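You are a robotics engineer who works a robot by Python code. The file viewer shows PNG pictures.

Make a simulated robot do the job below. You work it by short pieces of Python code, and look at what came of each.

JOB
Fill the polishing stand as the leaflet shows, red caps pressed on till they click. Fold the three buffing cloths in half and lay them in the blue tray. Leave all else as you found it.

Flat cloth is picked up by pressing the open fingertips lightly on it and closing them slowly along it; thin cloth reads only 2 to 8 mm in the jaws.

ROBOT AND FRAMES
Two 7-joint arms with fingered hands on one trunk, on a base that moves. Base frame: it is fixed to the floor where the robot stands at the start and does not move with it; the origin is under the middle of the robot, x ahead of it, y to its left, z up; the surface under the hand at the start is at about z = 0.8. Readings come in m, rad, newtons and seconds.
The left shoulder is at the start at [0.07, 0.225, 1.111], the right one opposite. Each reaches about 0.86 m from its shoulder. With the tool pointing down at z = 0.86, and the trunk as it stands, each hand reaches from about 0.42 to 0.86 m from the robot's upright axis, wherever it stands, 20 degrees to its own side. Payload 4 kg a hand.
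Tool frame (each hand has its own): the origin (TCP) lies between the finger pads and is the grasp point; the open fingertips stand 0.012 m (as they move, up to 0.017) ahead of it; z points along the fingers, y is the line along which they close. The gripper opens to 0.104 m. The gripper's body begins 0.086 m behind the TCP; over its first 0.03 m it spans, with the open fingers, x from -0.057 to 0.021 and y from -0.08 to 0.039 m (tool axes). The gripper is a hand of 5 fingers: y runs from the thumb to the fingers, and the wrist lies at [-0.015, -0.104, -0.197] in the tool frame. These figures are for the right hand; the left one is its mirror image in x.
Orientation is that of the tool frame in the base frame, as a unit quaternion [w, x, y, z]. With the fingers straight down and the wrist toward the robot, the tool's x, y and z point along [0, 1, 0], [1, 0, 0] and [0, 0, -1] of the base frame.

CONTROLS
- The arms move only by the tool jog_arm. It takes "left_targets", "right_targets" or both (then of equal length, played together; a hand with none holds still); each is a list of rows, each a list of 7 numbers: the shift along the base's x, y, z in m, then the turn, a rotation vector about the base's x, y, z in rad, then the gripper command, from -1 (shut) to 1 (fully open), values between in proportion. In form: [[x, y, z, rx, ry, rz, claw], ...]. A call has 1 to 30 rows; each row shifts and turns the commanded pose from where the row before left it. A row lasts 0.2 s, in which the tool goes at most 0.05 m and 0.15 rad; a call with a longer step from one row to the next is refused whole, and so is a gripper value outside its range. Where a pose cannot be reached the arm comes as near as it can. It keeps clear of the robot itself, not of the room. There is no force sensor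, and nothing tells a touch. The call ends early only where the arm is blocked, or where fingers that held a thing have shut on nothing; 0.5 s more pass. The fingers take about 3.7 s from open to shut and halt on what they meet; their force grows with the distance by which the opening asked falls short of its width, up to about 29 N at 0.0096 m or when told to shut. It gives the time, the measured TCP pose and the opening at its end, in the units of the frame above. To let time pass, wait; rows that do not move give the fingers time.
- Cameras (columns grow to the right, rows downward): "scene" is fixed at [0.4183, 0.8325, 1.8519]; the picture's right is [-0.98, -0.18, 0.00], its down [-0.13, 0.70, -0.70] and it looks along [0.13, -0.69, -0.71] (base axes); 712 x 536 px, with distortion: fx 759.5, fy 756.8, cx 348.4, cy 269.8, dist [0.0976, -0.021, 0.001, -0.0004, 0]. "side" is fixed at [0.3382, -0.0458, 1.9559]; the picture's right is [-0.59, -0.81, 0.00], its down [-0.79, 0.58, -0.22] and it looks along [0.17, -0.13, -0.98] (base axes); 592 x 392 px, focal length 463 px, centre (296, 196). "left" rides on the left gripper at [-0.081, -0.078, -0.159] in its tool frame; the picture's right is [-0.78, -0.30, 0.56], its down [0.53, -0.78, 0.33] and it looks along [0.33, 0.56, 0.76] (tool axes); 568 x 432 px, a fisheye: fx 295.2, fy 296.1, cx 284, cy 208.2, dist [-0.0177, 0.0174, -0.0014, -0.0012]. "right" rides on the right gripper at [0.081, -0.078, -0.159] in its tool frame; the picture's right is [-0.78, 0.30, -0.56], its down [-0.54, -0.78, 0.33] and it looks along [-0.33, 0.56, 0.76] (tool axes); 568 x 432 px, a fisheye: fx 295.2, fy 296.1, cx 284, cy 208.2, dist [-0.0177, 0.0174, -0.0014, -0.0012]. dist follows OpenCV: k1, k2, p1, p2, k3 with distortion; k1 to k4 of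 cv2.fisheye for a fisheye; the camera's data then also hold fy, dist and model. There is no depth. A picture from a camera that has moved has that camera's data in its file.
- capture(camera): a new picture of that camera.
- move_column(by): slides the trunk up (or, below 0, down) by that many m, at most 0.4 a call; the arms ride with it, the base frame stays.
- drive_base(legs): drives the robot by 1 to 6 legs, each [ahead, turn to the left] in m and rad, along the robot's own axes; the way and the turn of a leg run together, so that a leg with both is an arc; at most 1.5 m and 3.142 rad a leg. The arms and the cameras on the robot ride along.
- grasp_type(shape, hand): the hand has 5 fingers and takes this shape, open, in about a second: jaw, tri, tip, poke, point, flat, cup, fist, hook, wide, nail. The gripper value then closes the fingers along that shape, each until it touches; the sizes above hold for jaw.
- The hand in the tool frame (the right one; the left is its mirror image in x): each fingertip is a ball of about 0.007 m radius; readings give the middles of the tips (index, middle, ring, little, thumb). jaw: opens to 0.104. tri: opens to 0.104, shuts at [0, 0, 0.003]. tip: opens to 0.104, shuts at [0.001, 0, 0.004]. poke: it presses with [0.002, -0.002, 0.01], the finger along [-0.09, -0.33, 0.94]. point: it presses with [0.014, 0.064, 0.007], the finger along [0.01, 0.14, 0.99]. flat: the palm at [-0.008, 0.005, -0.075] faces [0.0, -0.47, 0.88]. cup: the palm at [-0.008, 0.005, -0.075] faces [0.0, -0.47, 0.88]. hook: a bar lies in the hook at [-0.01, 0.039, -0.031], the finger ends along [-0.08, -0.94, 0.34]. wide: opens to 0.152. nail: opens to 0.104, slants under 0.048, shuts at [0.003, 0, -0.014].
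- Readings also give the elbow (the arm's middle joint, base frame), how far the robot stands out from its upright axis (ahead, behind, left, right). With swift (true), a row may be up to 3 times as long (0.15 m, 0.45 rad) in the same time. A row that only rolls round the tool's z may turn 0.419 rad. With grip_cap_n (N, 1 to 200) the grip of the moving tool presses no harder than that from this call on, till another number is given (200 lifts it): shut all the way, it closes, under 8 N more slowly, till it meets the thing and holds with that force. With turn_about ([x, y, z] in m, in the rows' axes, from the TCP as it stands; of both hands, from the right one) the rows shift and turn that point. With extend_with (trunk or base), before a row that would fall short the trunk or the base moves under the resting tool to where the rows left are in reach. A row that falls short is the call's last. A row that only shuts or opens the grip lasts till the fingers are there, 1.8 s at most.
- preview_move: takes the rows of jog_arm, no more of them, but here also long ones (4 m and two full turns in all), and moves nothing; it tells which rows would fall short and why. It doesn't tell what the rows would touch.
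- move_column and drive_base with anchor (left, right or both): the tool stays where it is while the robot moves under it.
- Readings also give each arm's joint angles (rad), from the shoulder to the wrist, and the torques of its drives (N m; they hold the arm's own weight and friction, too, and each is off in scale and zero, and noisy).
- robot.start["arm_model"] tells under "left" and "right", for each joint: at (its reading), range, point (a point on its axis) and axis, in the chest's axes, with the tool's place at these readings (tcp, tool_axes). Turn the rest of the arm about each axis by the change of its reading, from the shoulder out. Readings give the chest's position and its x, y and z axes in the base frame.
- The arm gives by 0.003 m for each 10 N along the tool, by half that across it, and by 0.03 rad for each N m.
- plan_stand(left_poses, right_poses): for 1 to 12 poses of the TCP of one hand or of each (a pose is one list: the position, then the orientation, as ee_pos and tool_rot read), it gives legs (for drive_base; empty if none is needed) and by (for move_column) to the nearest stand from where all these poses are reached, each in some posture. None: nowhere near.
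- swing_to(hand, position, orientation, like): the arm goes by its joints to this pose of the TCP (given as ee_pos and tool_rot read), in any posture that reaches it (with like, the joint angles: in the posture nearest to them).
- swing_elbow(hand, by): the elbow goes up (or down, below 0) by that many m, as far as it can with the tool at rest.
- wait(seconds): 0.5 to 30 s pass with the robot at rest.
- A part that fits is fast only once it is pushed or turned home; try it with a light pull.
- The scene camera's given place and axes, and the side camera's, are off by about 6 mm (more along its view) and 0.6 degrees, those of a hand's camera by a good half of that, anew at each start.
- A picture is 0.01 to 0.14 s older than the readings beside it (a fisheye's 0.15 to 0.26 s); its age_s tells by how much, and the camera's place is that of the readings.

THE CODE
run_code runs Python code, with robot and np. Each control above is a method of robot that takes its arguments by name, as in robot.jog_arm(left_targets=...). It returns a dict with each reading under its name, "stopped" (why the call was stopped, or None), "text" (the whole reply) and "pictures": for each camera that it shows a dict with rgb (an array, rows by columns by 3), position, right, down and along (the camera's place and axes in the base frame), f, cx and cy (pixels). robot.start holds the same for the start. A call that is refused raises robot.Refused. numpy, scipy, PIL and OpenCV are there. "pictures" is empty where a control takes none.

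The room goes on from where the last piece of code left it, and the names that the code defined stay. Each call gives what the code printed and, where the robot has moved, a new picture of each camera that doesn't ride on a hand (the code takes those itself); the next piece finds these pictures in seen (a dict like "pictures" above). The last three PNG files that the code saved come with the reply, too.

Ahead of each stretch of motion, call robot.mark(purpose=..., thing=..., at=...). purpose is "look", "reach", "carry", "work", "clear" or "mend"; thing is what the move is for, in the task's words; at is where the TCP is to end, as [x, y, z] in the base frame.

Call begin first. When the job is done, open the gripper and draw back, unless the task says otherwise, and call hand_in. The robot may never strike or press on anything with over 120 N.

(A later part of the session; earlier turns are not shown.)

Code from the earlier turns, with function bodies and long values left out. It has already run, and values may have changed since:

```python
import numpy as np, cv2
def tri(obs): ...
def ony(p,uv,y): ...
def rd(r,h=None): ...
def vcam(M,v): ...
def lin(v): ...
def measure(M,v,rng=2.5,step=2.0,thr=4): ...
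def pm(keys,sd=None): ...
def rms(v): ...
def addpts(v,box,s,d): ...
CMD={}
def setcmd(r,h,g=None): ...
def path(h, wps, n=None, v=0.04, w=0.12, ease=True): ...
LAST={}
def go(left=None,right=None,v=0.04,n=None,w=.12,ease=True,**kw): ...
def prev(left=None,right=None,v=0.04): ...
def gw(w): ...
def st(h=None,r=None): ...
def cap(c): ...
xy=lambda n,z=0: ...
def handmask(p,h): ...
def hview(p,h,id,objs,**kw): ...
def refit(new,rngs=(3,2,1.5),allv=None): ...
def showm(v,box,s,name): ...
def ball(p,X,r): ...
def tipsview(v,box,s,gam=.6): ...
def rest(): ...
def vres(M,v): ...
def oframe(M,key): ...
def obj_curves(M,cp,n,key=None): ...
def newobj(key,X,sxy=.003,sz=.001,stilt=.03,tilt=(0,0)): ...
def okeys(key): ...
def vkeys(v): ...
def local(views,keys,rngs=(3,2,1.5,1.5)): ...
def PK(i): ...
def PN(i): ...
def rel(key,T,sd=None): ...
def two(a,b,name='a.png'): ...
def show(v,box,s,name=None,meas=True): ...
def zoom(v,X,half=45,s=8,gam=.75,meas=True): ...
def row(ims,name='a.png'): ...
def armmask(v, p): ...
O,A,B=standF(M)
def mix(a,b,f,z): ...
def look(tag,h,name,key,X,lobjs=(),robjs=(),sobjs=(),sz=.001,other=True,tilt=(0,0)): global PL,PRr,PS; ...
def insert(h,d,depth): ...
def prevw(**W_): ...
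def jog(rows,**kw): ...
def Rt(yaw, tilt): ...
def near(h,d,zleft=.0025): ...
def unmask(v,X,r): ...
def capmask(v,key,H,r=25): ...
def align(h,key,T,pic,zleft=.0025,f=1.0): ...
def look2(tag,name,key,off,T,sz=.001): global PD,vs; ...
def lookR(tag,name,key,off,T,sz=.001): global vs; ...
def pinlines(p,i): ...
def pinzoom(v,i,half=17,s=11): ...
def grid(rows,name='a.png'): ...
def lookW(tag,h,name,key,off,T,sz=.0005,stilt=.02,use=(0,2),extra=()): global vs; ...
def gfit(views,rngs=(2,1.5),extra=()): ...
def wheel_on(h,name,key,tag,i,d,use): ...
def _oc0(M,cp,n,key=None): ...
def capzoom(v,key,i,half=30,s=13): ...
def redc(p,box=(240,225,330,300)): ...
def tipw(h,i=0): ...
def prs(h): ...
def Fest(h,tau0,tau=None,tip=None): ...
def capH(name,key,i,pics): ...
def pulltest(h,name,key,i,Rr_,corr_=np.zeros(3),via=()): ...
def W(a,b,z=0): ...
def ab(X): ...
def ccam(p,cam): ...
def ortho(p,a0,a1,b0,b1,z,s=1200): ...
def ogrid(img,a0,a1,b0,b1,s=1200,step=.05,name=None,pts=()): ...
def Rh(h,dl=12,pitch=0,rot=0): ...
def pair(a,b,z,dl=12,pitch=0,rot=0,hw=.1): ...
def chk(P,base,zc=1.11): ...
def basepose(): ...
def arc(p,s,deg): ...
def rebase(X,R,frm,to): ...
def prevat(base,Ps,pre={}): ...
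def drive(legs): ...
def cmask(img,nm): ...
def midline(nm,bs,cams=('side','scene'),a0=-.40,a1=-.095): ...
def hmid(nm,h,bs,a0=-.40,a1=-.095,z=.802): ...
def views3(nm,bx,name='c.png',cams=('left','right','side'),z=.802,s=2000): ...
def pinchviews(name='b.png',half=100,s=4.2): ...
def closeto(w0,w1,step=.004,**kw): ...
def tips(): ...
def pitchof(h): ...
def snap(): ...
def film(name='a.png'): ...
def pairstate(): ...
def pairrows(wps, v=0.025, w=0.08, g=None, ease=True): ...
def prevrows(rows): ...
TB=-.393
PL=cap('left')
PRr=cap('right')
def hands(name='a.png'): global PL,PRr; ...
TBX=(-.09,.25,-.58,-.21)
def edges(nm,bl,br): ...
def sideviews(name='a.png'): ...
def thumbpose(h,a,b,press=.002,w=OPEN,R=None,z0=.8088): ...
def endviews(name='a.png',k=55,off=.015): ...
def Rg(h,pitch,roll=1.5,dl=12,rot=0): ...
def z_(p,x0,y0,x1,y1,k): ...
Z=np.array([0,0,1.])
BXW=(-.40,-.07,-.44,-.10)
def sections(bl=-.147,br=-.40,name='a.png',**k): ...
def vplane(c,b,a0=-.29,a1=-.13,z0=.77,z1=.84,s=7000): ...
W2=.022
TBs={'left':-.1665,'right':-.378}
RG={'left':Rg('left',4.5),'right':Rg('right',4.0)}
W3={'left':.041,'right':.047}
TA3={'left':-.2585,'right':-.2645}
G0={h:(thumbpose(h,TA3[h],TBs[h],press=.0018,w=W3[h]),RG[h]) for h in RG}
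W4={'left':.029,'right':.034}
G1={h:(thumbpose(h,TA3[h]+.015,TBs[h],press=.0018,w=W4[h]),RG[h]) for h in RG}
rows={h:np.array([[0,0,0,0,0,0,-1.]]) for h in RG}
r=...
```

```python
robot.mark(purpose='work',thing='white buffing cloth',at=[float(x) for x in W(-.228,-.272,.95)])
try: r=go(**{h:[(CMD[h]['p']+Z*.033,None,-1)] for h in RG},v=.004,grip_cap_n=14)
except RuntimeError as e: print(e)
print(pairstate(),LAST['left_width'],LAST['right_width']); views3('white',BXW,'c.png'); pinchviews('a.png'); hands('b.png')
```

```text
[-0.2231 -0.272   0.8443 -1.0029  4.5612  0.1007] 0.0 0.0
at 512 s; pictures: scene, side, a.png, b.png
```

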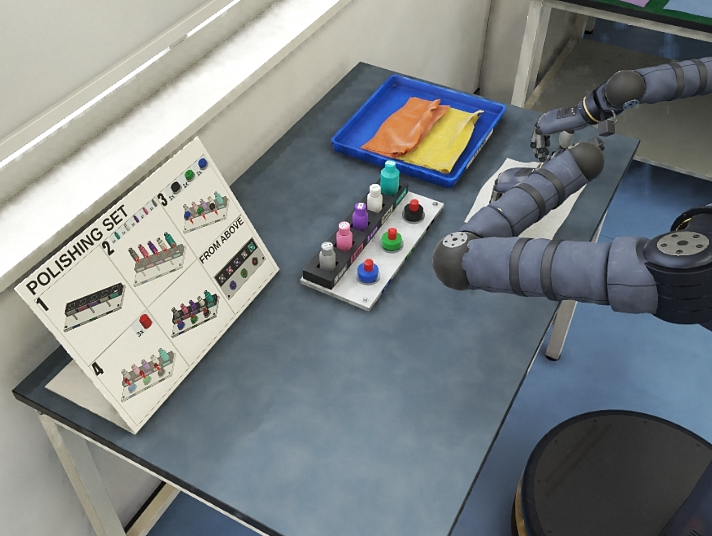

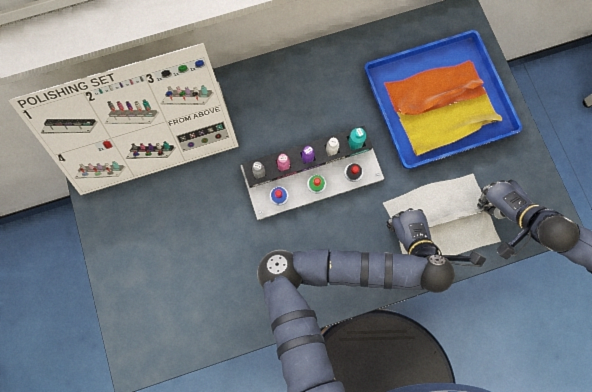

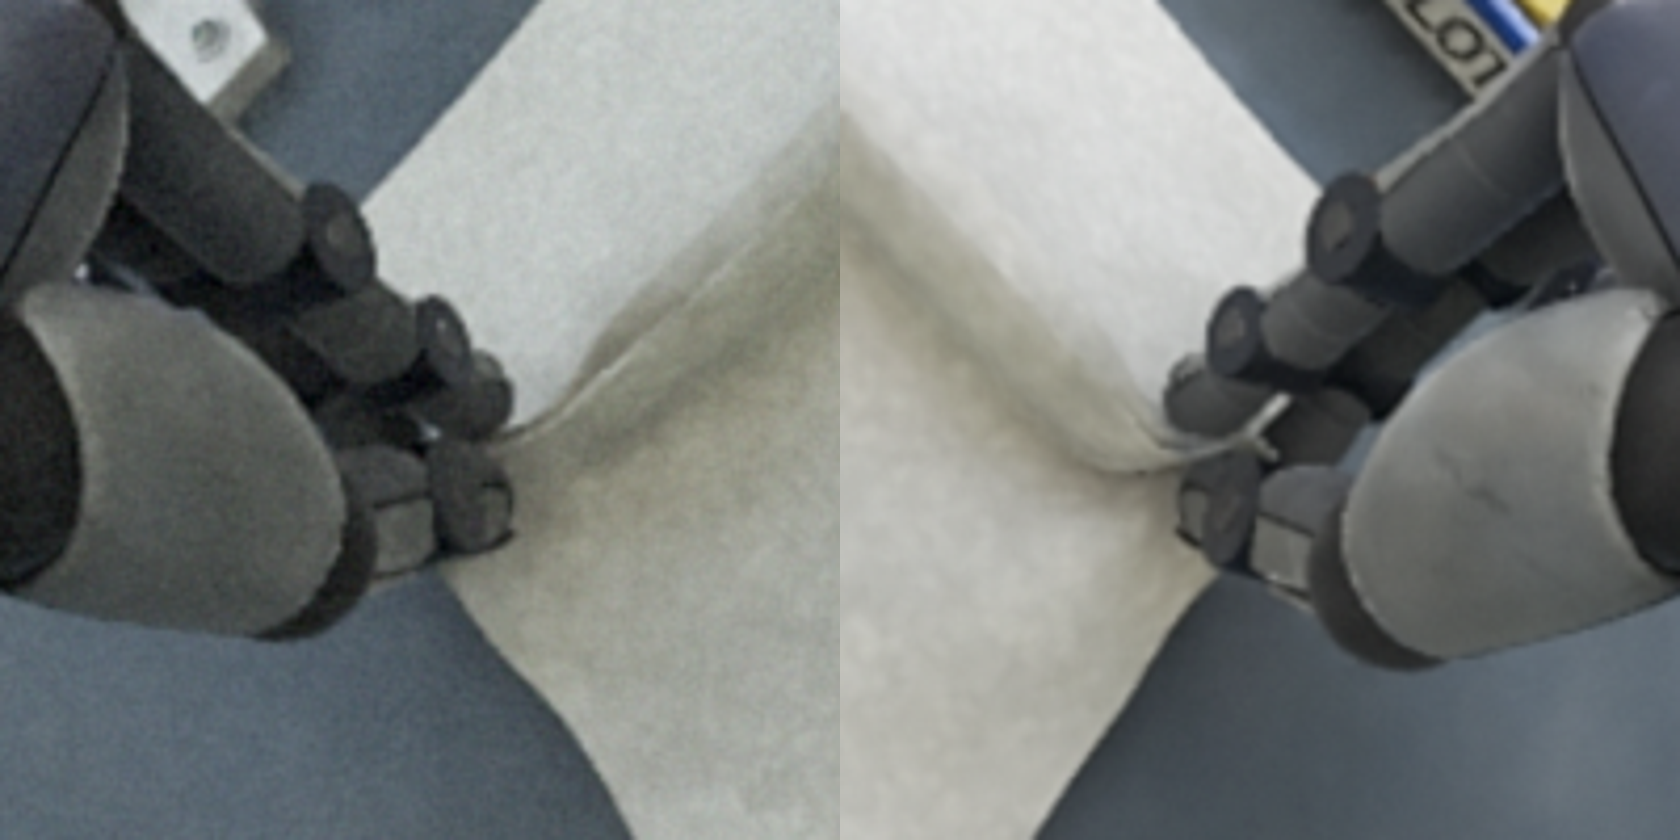

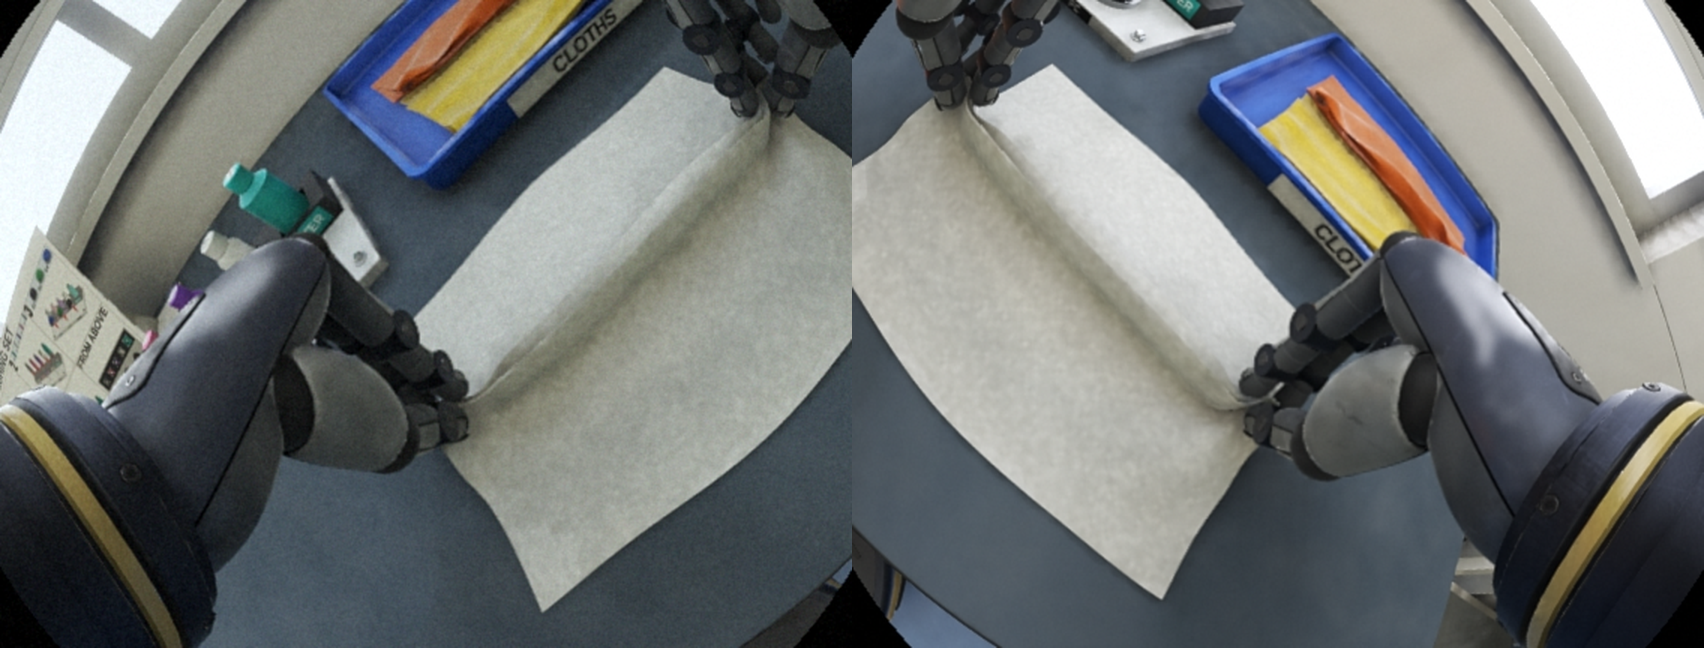

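View /workdir/runs/start0/c.png

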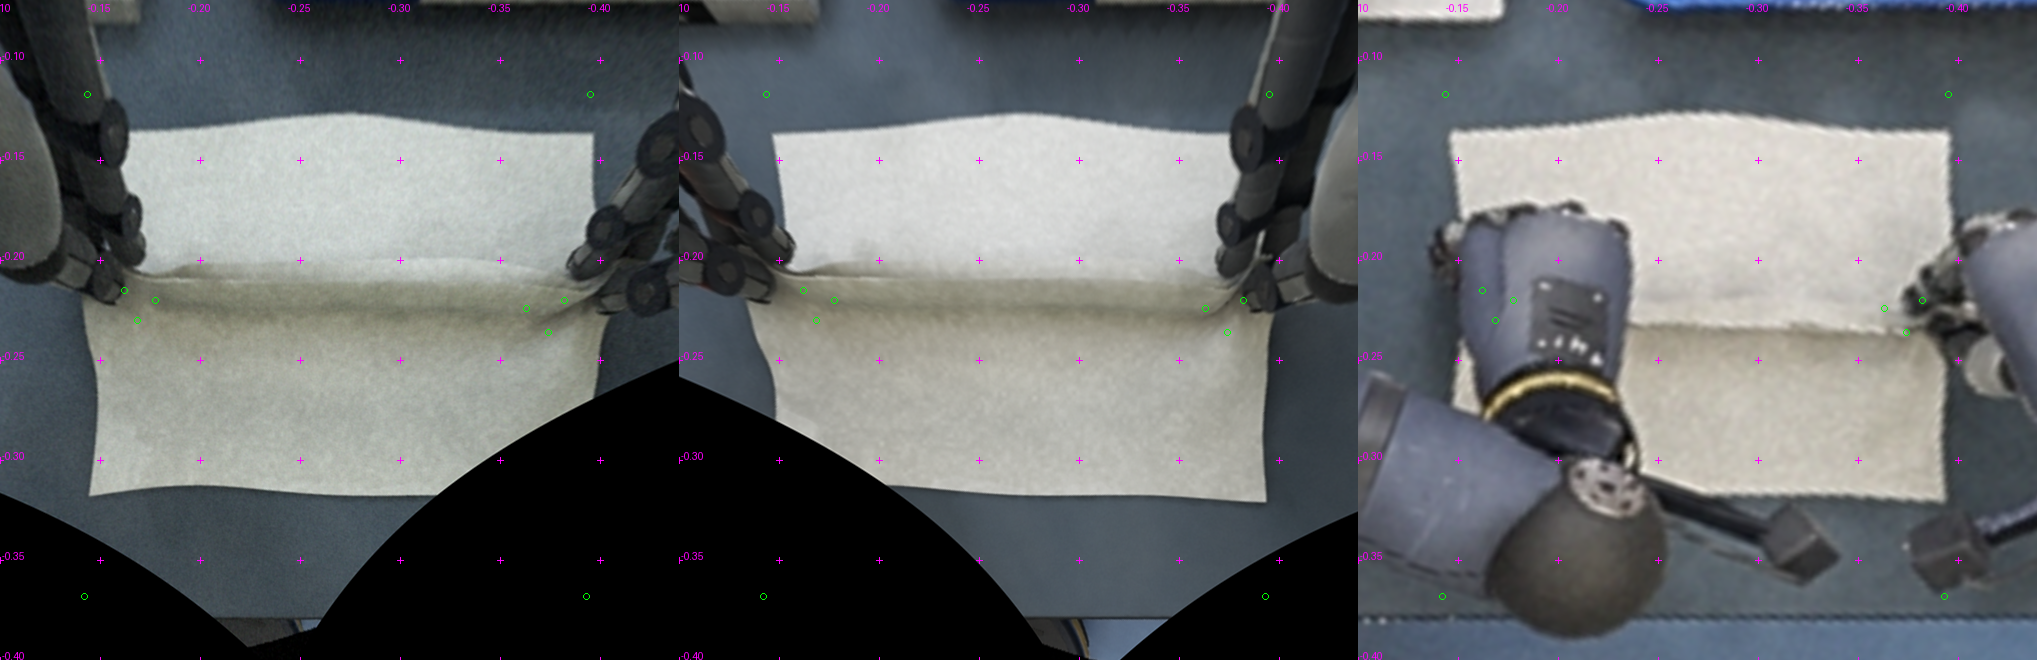

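```python
HW=float(pairstate()[5])+.001; DL=12
for pt in (33,38):
    rows=pairrows([(-.224,-.274,.93,-1,6,HW),(-.19,-.32,.985,-1,12,HW),(-.08,-.375,.99,0,22,HW),(.07,TB,.98,0,pt,HW),(.14,TB,.955,0,pt,HW)],v=.026)
    print(len(rows['left'])); prevrows(rows)
    rows2=pairrows([(-.224,-.274,.93,-1,6,HW),(-.19,-.32,.985,-1,12,HW),(-.08,-.375,.99,0,22,HW),(.07,TB,.98,0,pt,HW),(.14,TB,.955,0,pt,HW),(.135,TB,.92,0,pt,HW),(.04,TB,.84,0,31,HW)],v=.04)
    print(len(rows2['left'])); prevrows(rows2)
```

```text
23
right hand would fall short: row 22, 23 (row 22: the arm is stretched; short by 0.018 m and 0.0 rad; no clear posture reaches the last pose from here; it does with the base 0.1 m ahead and 0.0 to the left; with extend_with the robot looks for a place from which the rows are in reach)
left fingertips at the last pose, as now bent (base frame): [[0.613, -0.6, 0.951], [0.623, -0.585, 0.952], [0.627, -0.568, 0.956], [0.63, -0.554, 0.97], [0.608, -0.588, 0.944]]
right fingertips at the last pose, as 
20
right hand would fall short: row 14, 15 (row 14: the arm is stretched; short by 0.021 m and 0.0 rad; another posture of the arm reaches the last pose; with extend_with the robot looks for a place from which the rows are in reach)
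left fingertips at the last pose, as now bent (base frame): [[0.518, -0.568, 0.836], [0.528, -0.554, 0.837], [0.532, -0.536, 0.841], [0.535, -0.523, 0.855], [0.513, -0.556, 0.829]]
right fingertips at the last pose, as now bent (base frame): [[0.458, -0.746, 0.836], [0.
23
right hand would fall short: row 22, 23 (row 22: the arm is stretched; short by 0.01 m and 0.0 rad; no clear posture reaches the last pose from here; it does with the base 0.1 m ahead and 0.0 to the left; with extend_with the robot looks for a place from which the rows are in reach)
left fingertips at the last pose, as now bent (base frame): [[0.614, -0.6, 0.951], [0.623, -0.585, 0.953], [0.627, -0.568, 0.957], [0.628, -0.553, 0.971], [0.609, -0.588, 0.943]]
right fingertips at the last pose, as
20
right hand would fall short: row 14, 15 (row 14: the arm is stretched; short by 0.013 m and 0.0 rad; another posture of the arm reaches the last pose; with extend_with the robot looks for a place from which the rows are in reach)
left fingertips at the last pose, as now bent (base frame): [[0.518, -0.568, 0.836], [0.528, -0.554, 0.837], [0.532, -0.536, 0.841], [0.535, -0.523, 0.855], [0.513, -0.556, 0.829]]
right fingertips at the last pose, as now bent (base frame): [[0.458, -0.746, 0.836], [0.
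at 512 s; pictures: scene, side
```

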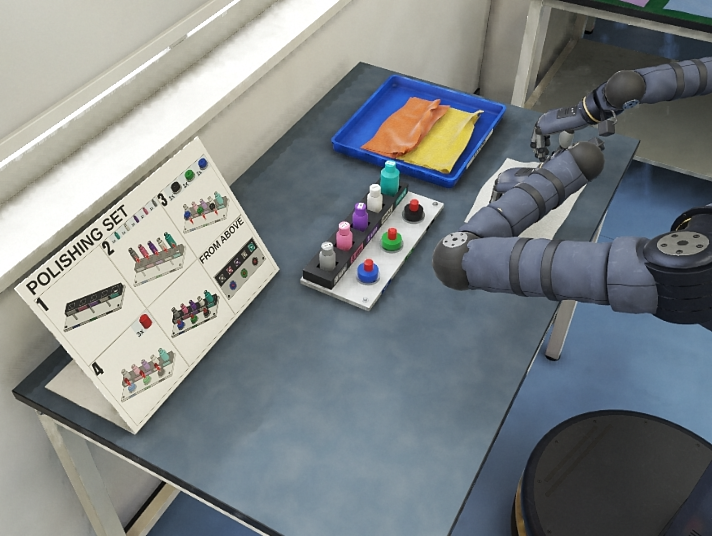

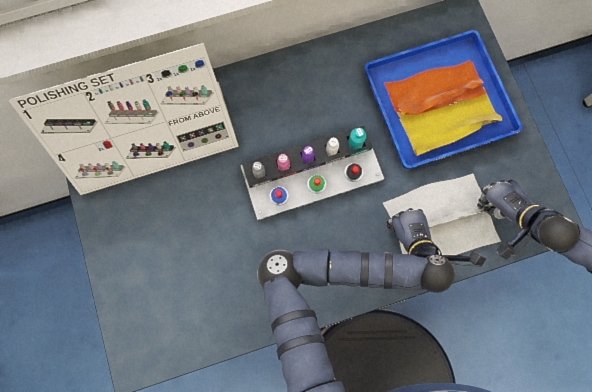

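```python
robot.mark(purpose='carry',thing='white buffing cloth',at=[float(x) for x in W(.03,TB,.84)])
rows=pairrows([(-.225,-.273,.90,-1,5,HW),(-.222,-.28,.95,-1,7,HW),(-.20,-.31,1.0,-1,12,HW)],v=.014)
r=jog(rows)
print(pairstate(),LAST['left_width'],LAST['right_width'])
hands('a.png')
```

```text
[-0.2    -0.31    1.     -1.     12.      0.1017] 0.0 0.0
at 516 s; pictures: scene, side, a.png
```

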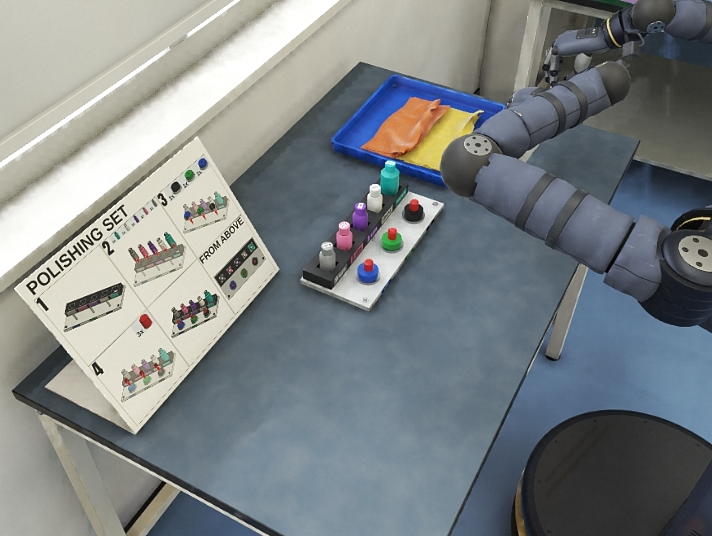

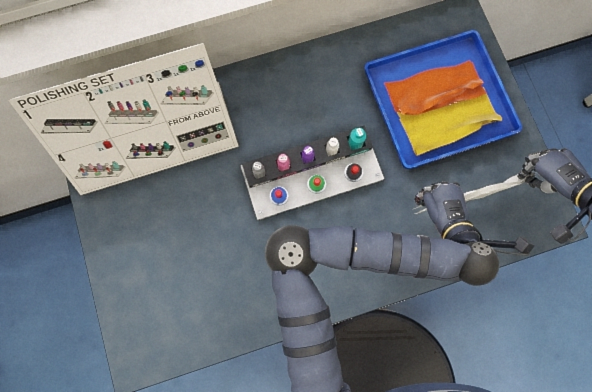

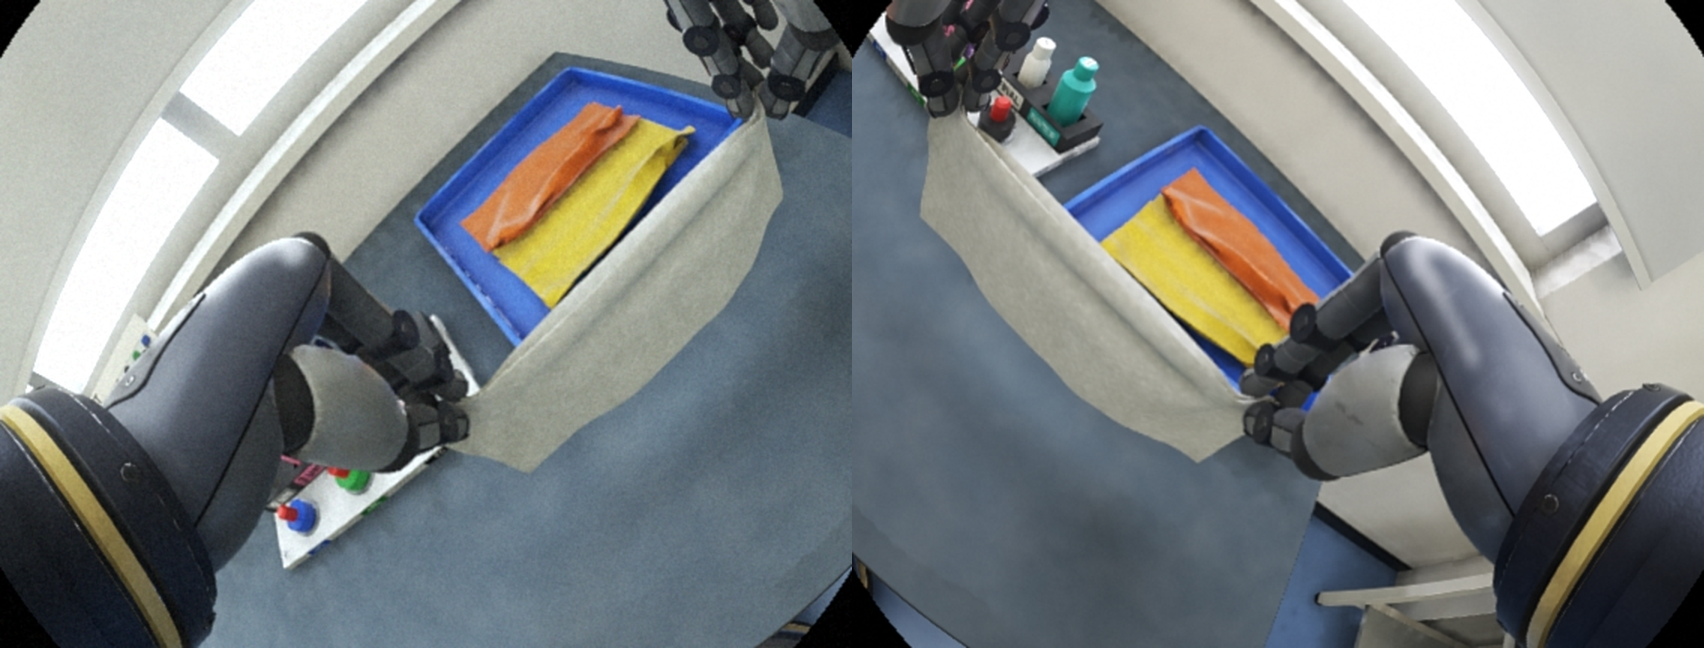

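```python
for nm,l,r_ in (('nearR',(783/1.5,196/1.5),((1197-852)/1.5,461/1.5)),('nearL',(531/1.5,472/1.5),((921-852)/1.5,216/1.5))):
    X,e=tri([(ccam(PL,'left'),l),(ccam(PRr,'right'),r_)]); print(nm,np.round(ab(X),4),round(X[2],4),e)
drive([(.092,0)])
print(pairstate())
rows=pairrows([(-.02,-.38,.993,0,22,HW),(.08,TB,.975,0,33,HW),(.14,TB,.945,0,33,HW)],v=.022)
t=robot.preview_move(**{h+'_targets':x.tolist() for h,x in rows.items()})['text']; print(t[:200])
if t.startswith('every row'):
    r=jog(rows); print(pairstate()); hands('a.png')
    Sc=cap('scene'); Sd=cap('side'); row([z_(Sc,320,30,520,190,4),z_(Sd,360,0,540,170,4)],'b.png')
```

```text
nearR [-0.1982 -0.431 ] 0.9021 [array([-0., -0.]), array([-0.,  0.])]
nearL [-0.2008 -0.1939] 0.8876 [array([0.7, 0.9]), array([ 0.8, -0.8])]
base [ -0.585  -0.07  -16.775] stopped None
[-0.1133 -0.3372  1.0013 -1.2278 12.0076  0.1016]
every row is in reach
left fingertips at the last pose, as now bent (base frame): [[0.614, -0.601, 0.94], [0.624, -0.586, 0.942], [0.627, -0.568, 0.946], [0.63, -0.555, 0.96], [0.609, -0.589, 0.933]]

[ 0.14   -0.393   0.945   0.     33.      0.1017]
at 522 s; pictures: scene, side, a.png, b.png
```

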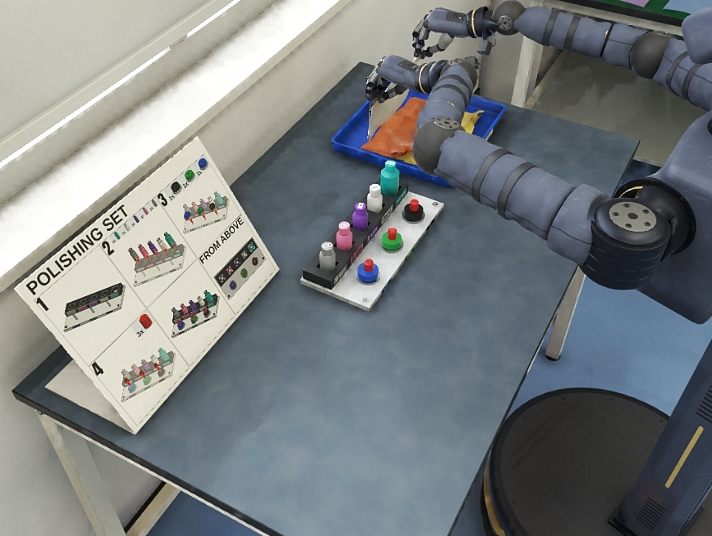

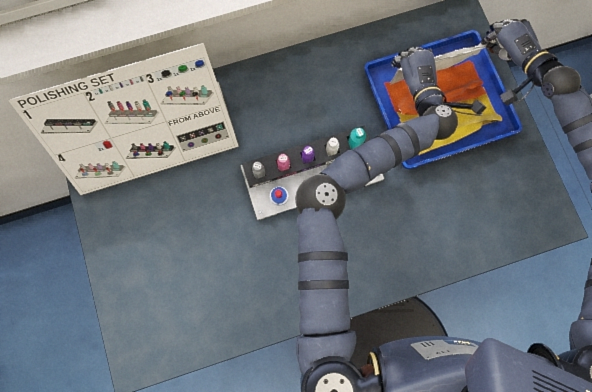

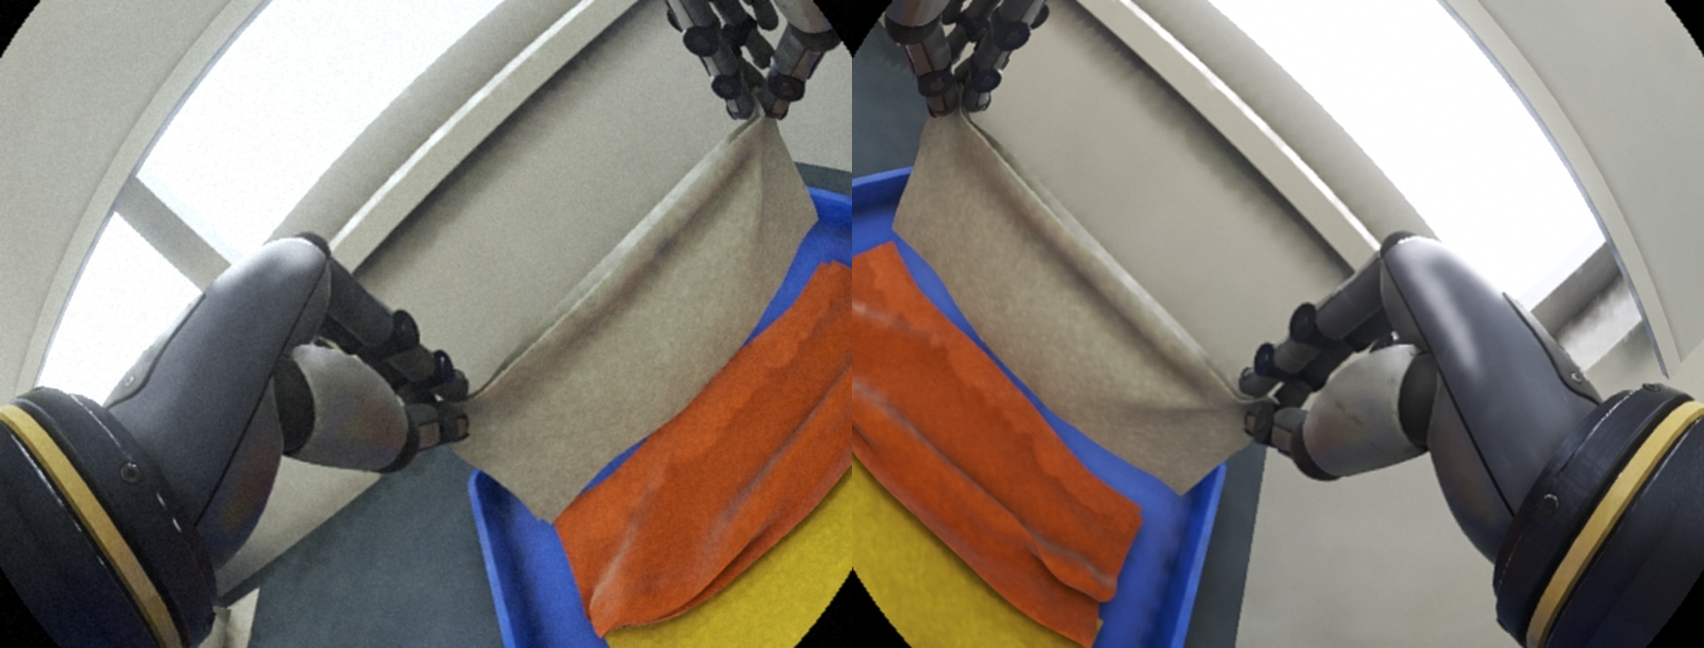

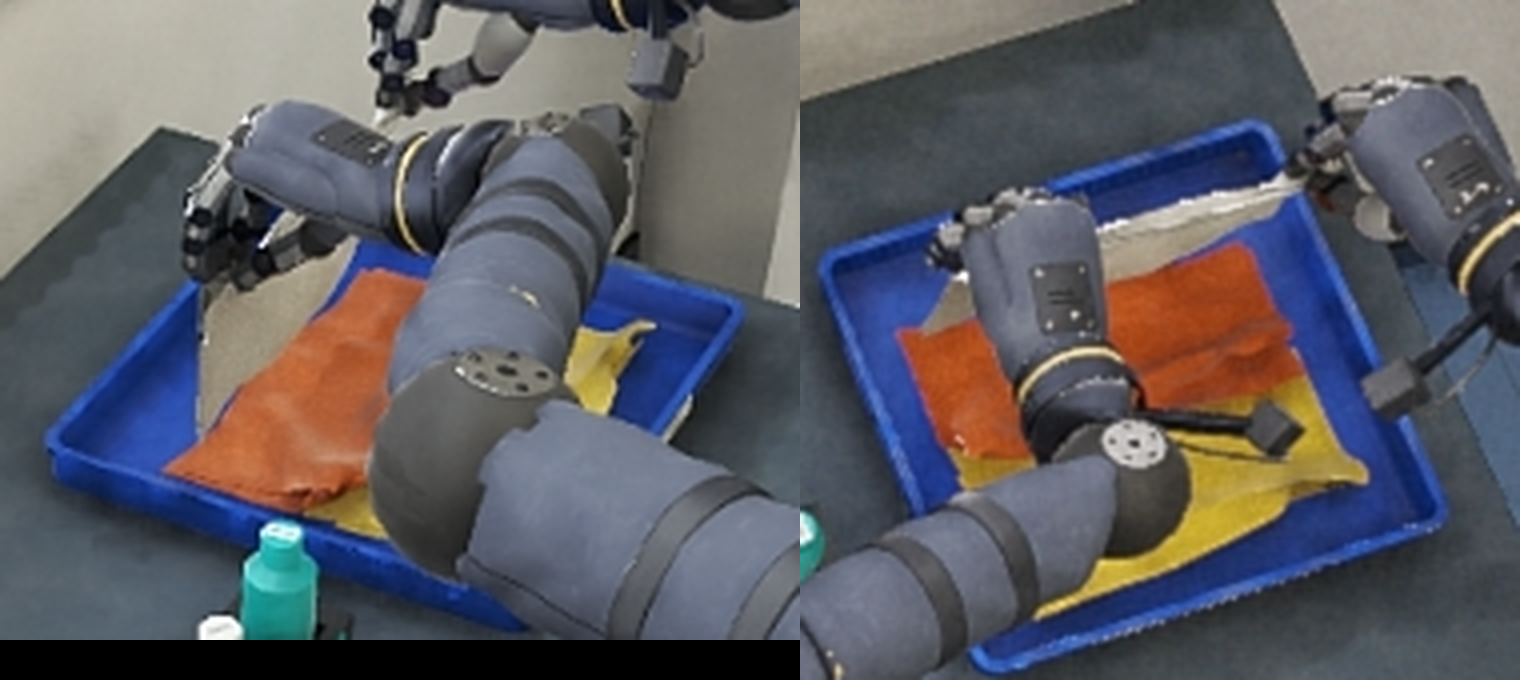

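```python
rows=pairrows([(.138,TB,.922,0,33,HW),(.127,TB,.903,0,33,HW),(.104,TB,.882,0,33,HW),(.076,TB,.862,0,32,HW),(.053,TB,.847,0,31,HW)],v=.011)
r=jog(rows)
print(pairstate(), r['left_width'], r['right_width']); hands('a.png'); views3(None,TBX,'c.png',z=.812)
```

```text
[ 0.053  -0.393   0.847   0.     31.      0.1017] 0.0 0.0
at 528 s; pictures: scene, side, a.png
```

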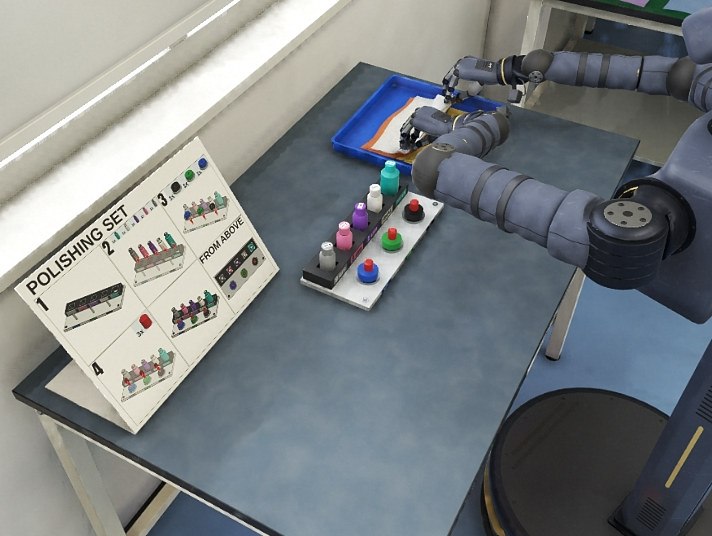

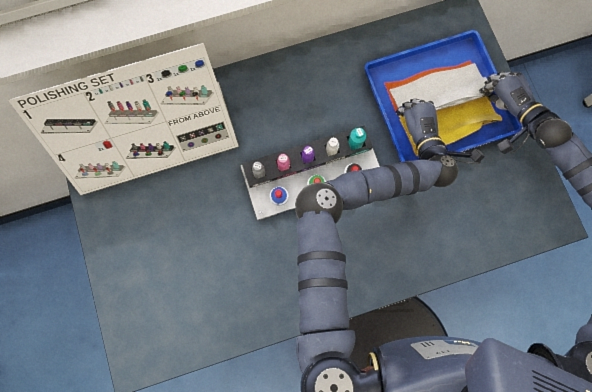

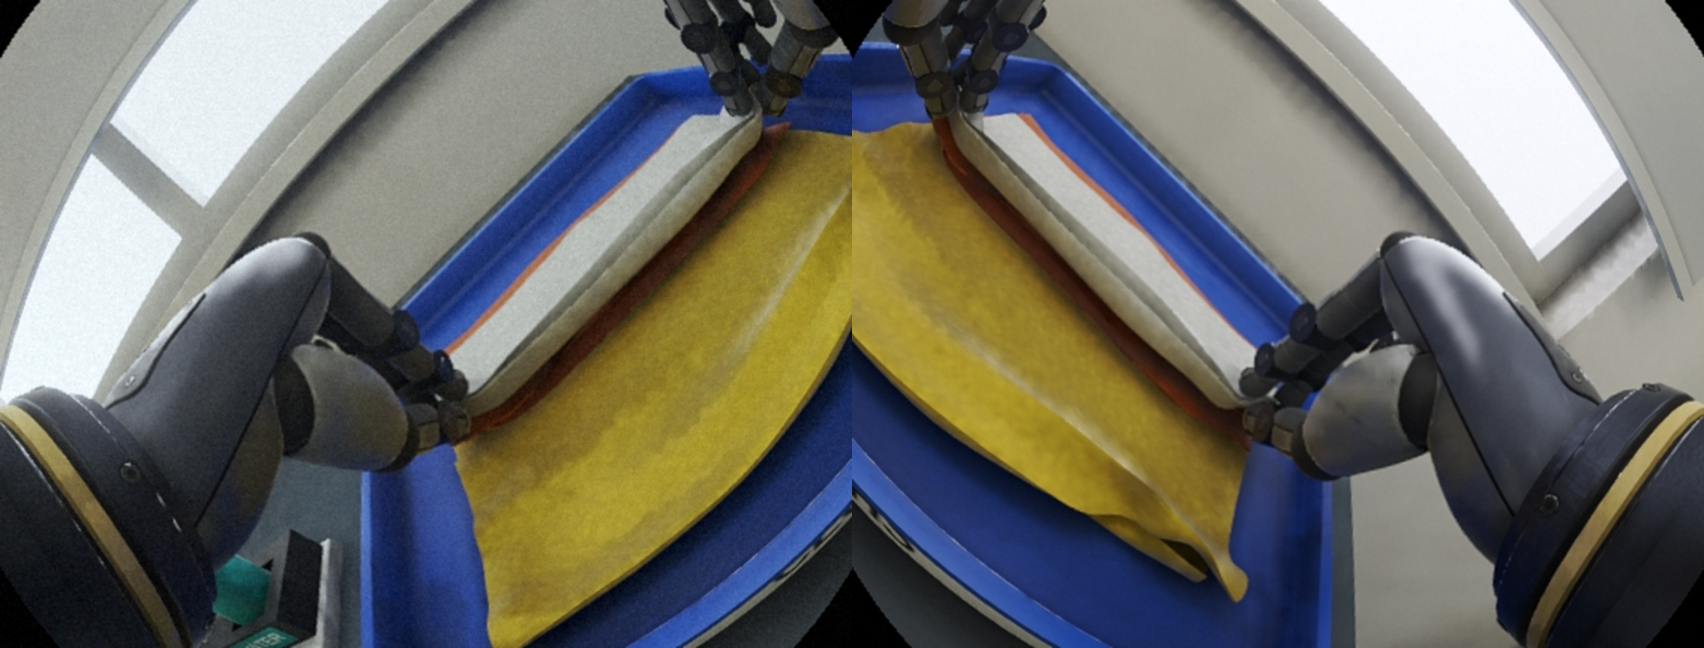

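View /workdir/runs/start0/c.png

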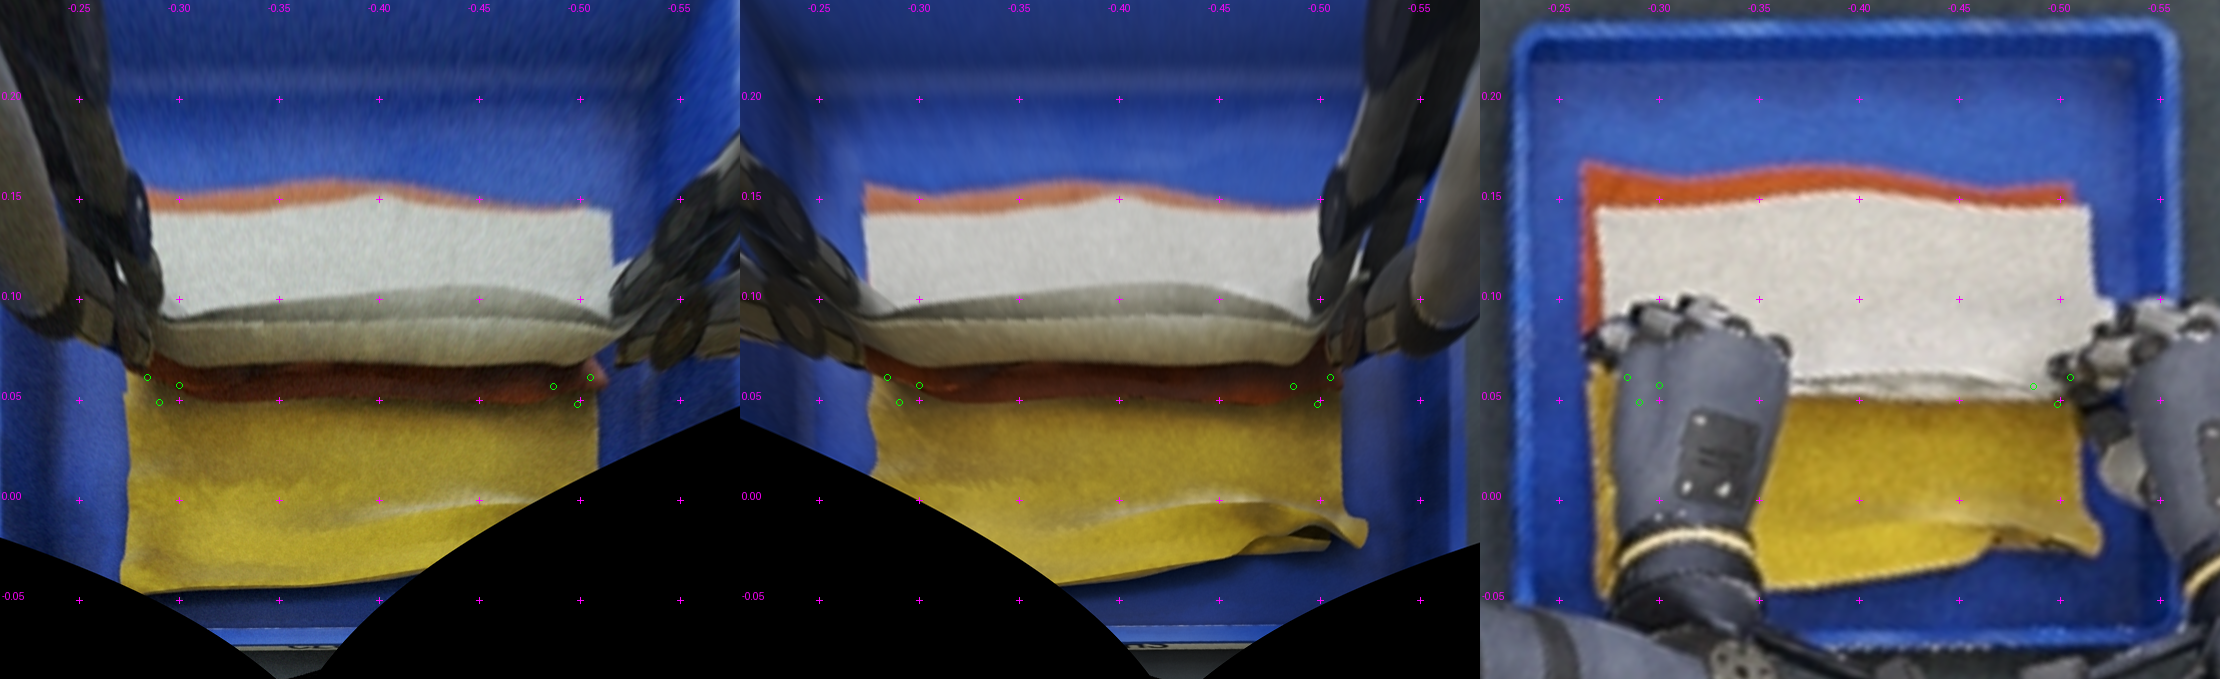

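```python
r=jog(pairrows([(.044,TB,.836,0,30,HW+.001)],v=.006))
robot.mark(purpose='clear',thing='white buffing cloth',at=[float(x) for x in W(-.005,TB,.85)])
rows=pairrows([(.043,TB,.839,0,26,HW+.001)],v=.003,w=.03)
for h in rows: rows[h][:,6]=gw(.022)
r=jog(rows,grip_cap_n=200)
hands('b.png')
print(pairstate(), r['left_width'], r['right_width'])
for h in('left','right'): print(h,[ (np.round(ab(tipw(h,i)),3),round(tipw(h,i)[2],3)) for i in (0,1,2,3,4)])
```

```text
[ 0.043  -0.393   0.839  -0.     26.      0.1027] 0.0224 0.0219
left [(array([ 0.062, -0.301]), np.float64(0.841)), (array([ 0.065, -0.284]), np.float64(0.843)), (array([ 0.067, -0.267]), np.float64(0.848)), (array([ 0.067, -0.254]), np.float64(0.861)), (array([ 0.03 , -0.287]), np.float64(0.826))]
right [(array([ 0.062, -0.487]), np.float64(0.841)), (array([ 0.066, -0.503]), np.float64(0.842)), (array([ 0.067, -0.52 ]), np.float64(0.847)), (array([ 0.066, -0.533]), np.float64(0.86)), (array([ 0.03, -0.5 ]), np.float64(0.826))]
at 532 s; pictures: scene, side, b.png
```

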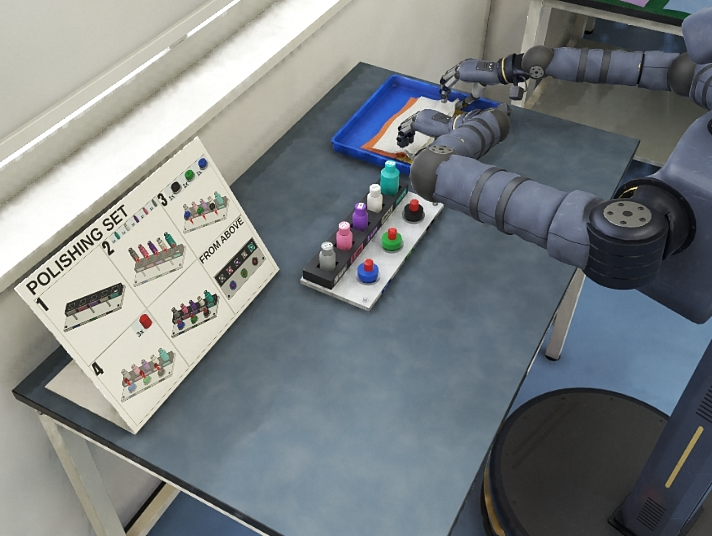

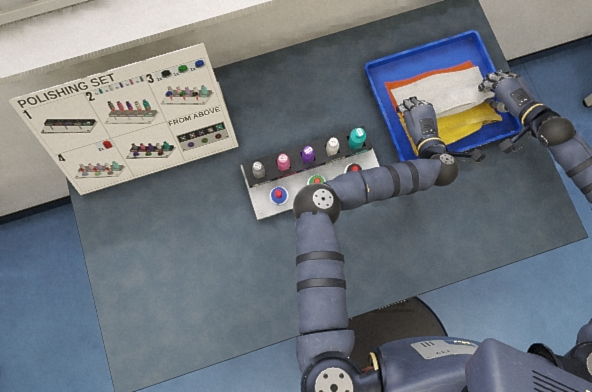

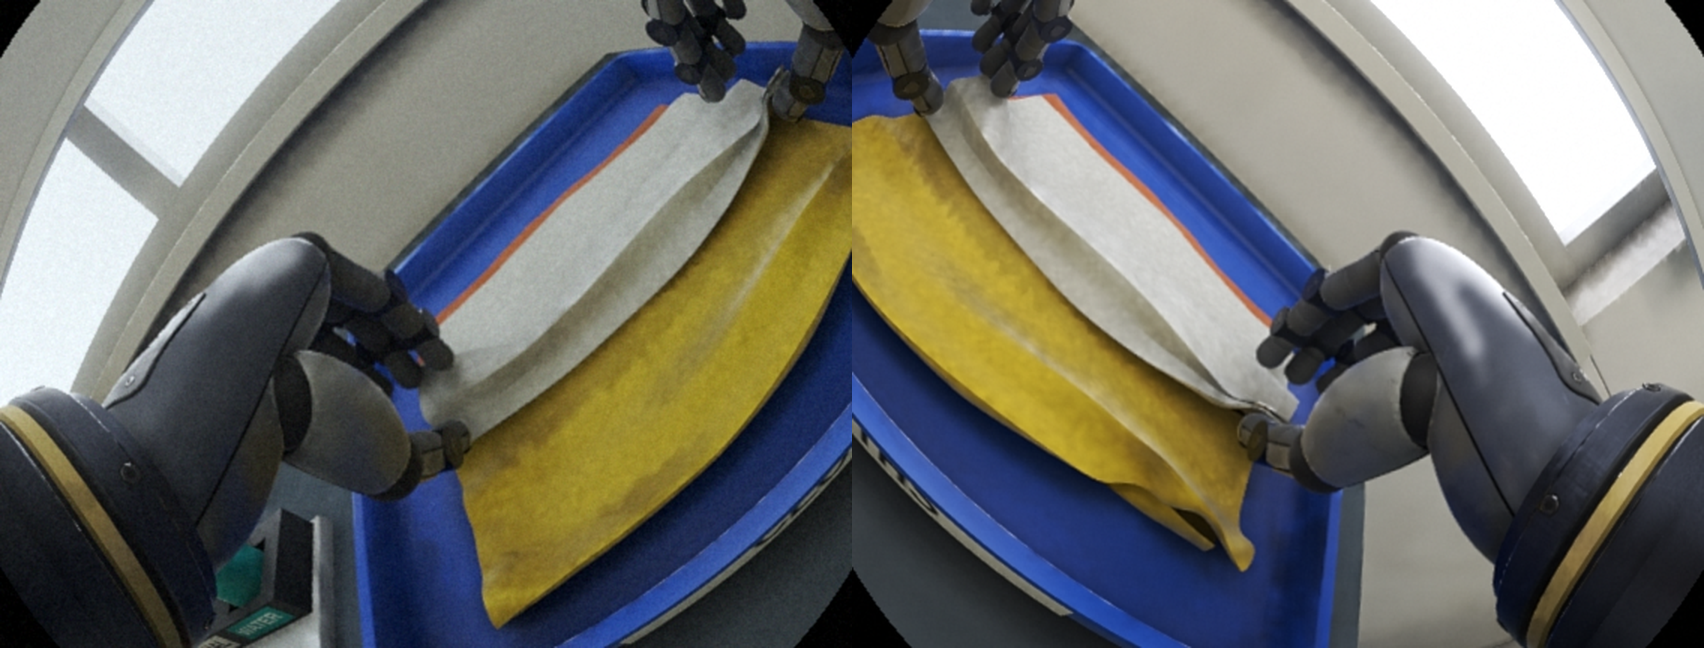

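```python
robot.mark(purpose='clear',thing='white buffing cloth',at=[float(x) for x in W(-.07,TB,.97)])
rows=pairrows([(.02,TB,.842,0,21,HW+.001,gw(.022)),(-.008,TB,.862,0,17,HW+.002,gw(.026)),(-.04,TB,.915,0,13,HW+.005,gw(.06)),(-.07,TB,.97,0,10,HW+.01,1)],v=.015,w=.06)
print(len(rows['left'])); prevrows(rows)
r=jog(rows)
print(pairstate(), r['left_width'], r['right_width']); hands('a.png'); views3(None,TBX,'c.png',z=.812)
Sc=cap('scene'); Sd=cap('side'); row([z_(Sc,320,50,520,200,5),z_(Sd,360,20,540,170,5)],'b.png')
```

```text
14
every row is in reach
left fingertips at the last pose, as now bent (base frame): [[0.432, -0.533, 0.968], [0.441, -0.519, 0.968], [0.448, -0.504, 0.973], [0.456, -0.491, 0.986], [0.403, -0.509, 0.963]]
right fingertips at the last pose, as now bent (base frame): [[0.367, -0.726, 0.968], [0.365, -0.743, 0.968], [0.364, -0.76, 0.973], [0.361, -0.774, 0.985], [0.33, -0.728, 0.962]]
[-0.07   -0.393   0.97   -0.     10.      0.1117] 0.095 0.0948
at 538 s; pictures: scene, side, a.png, b.png
```

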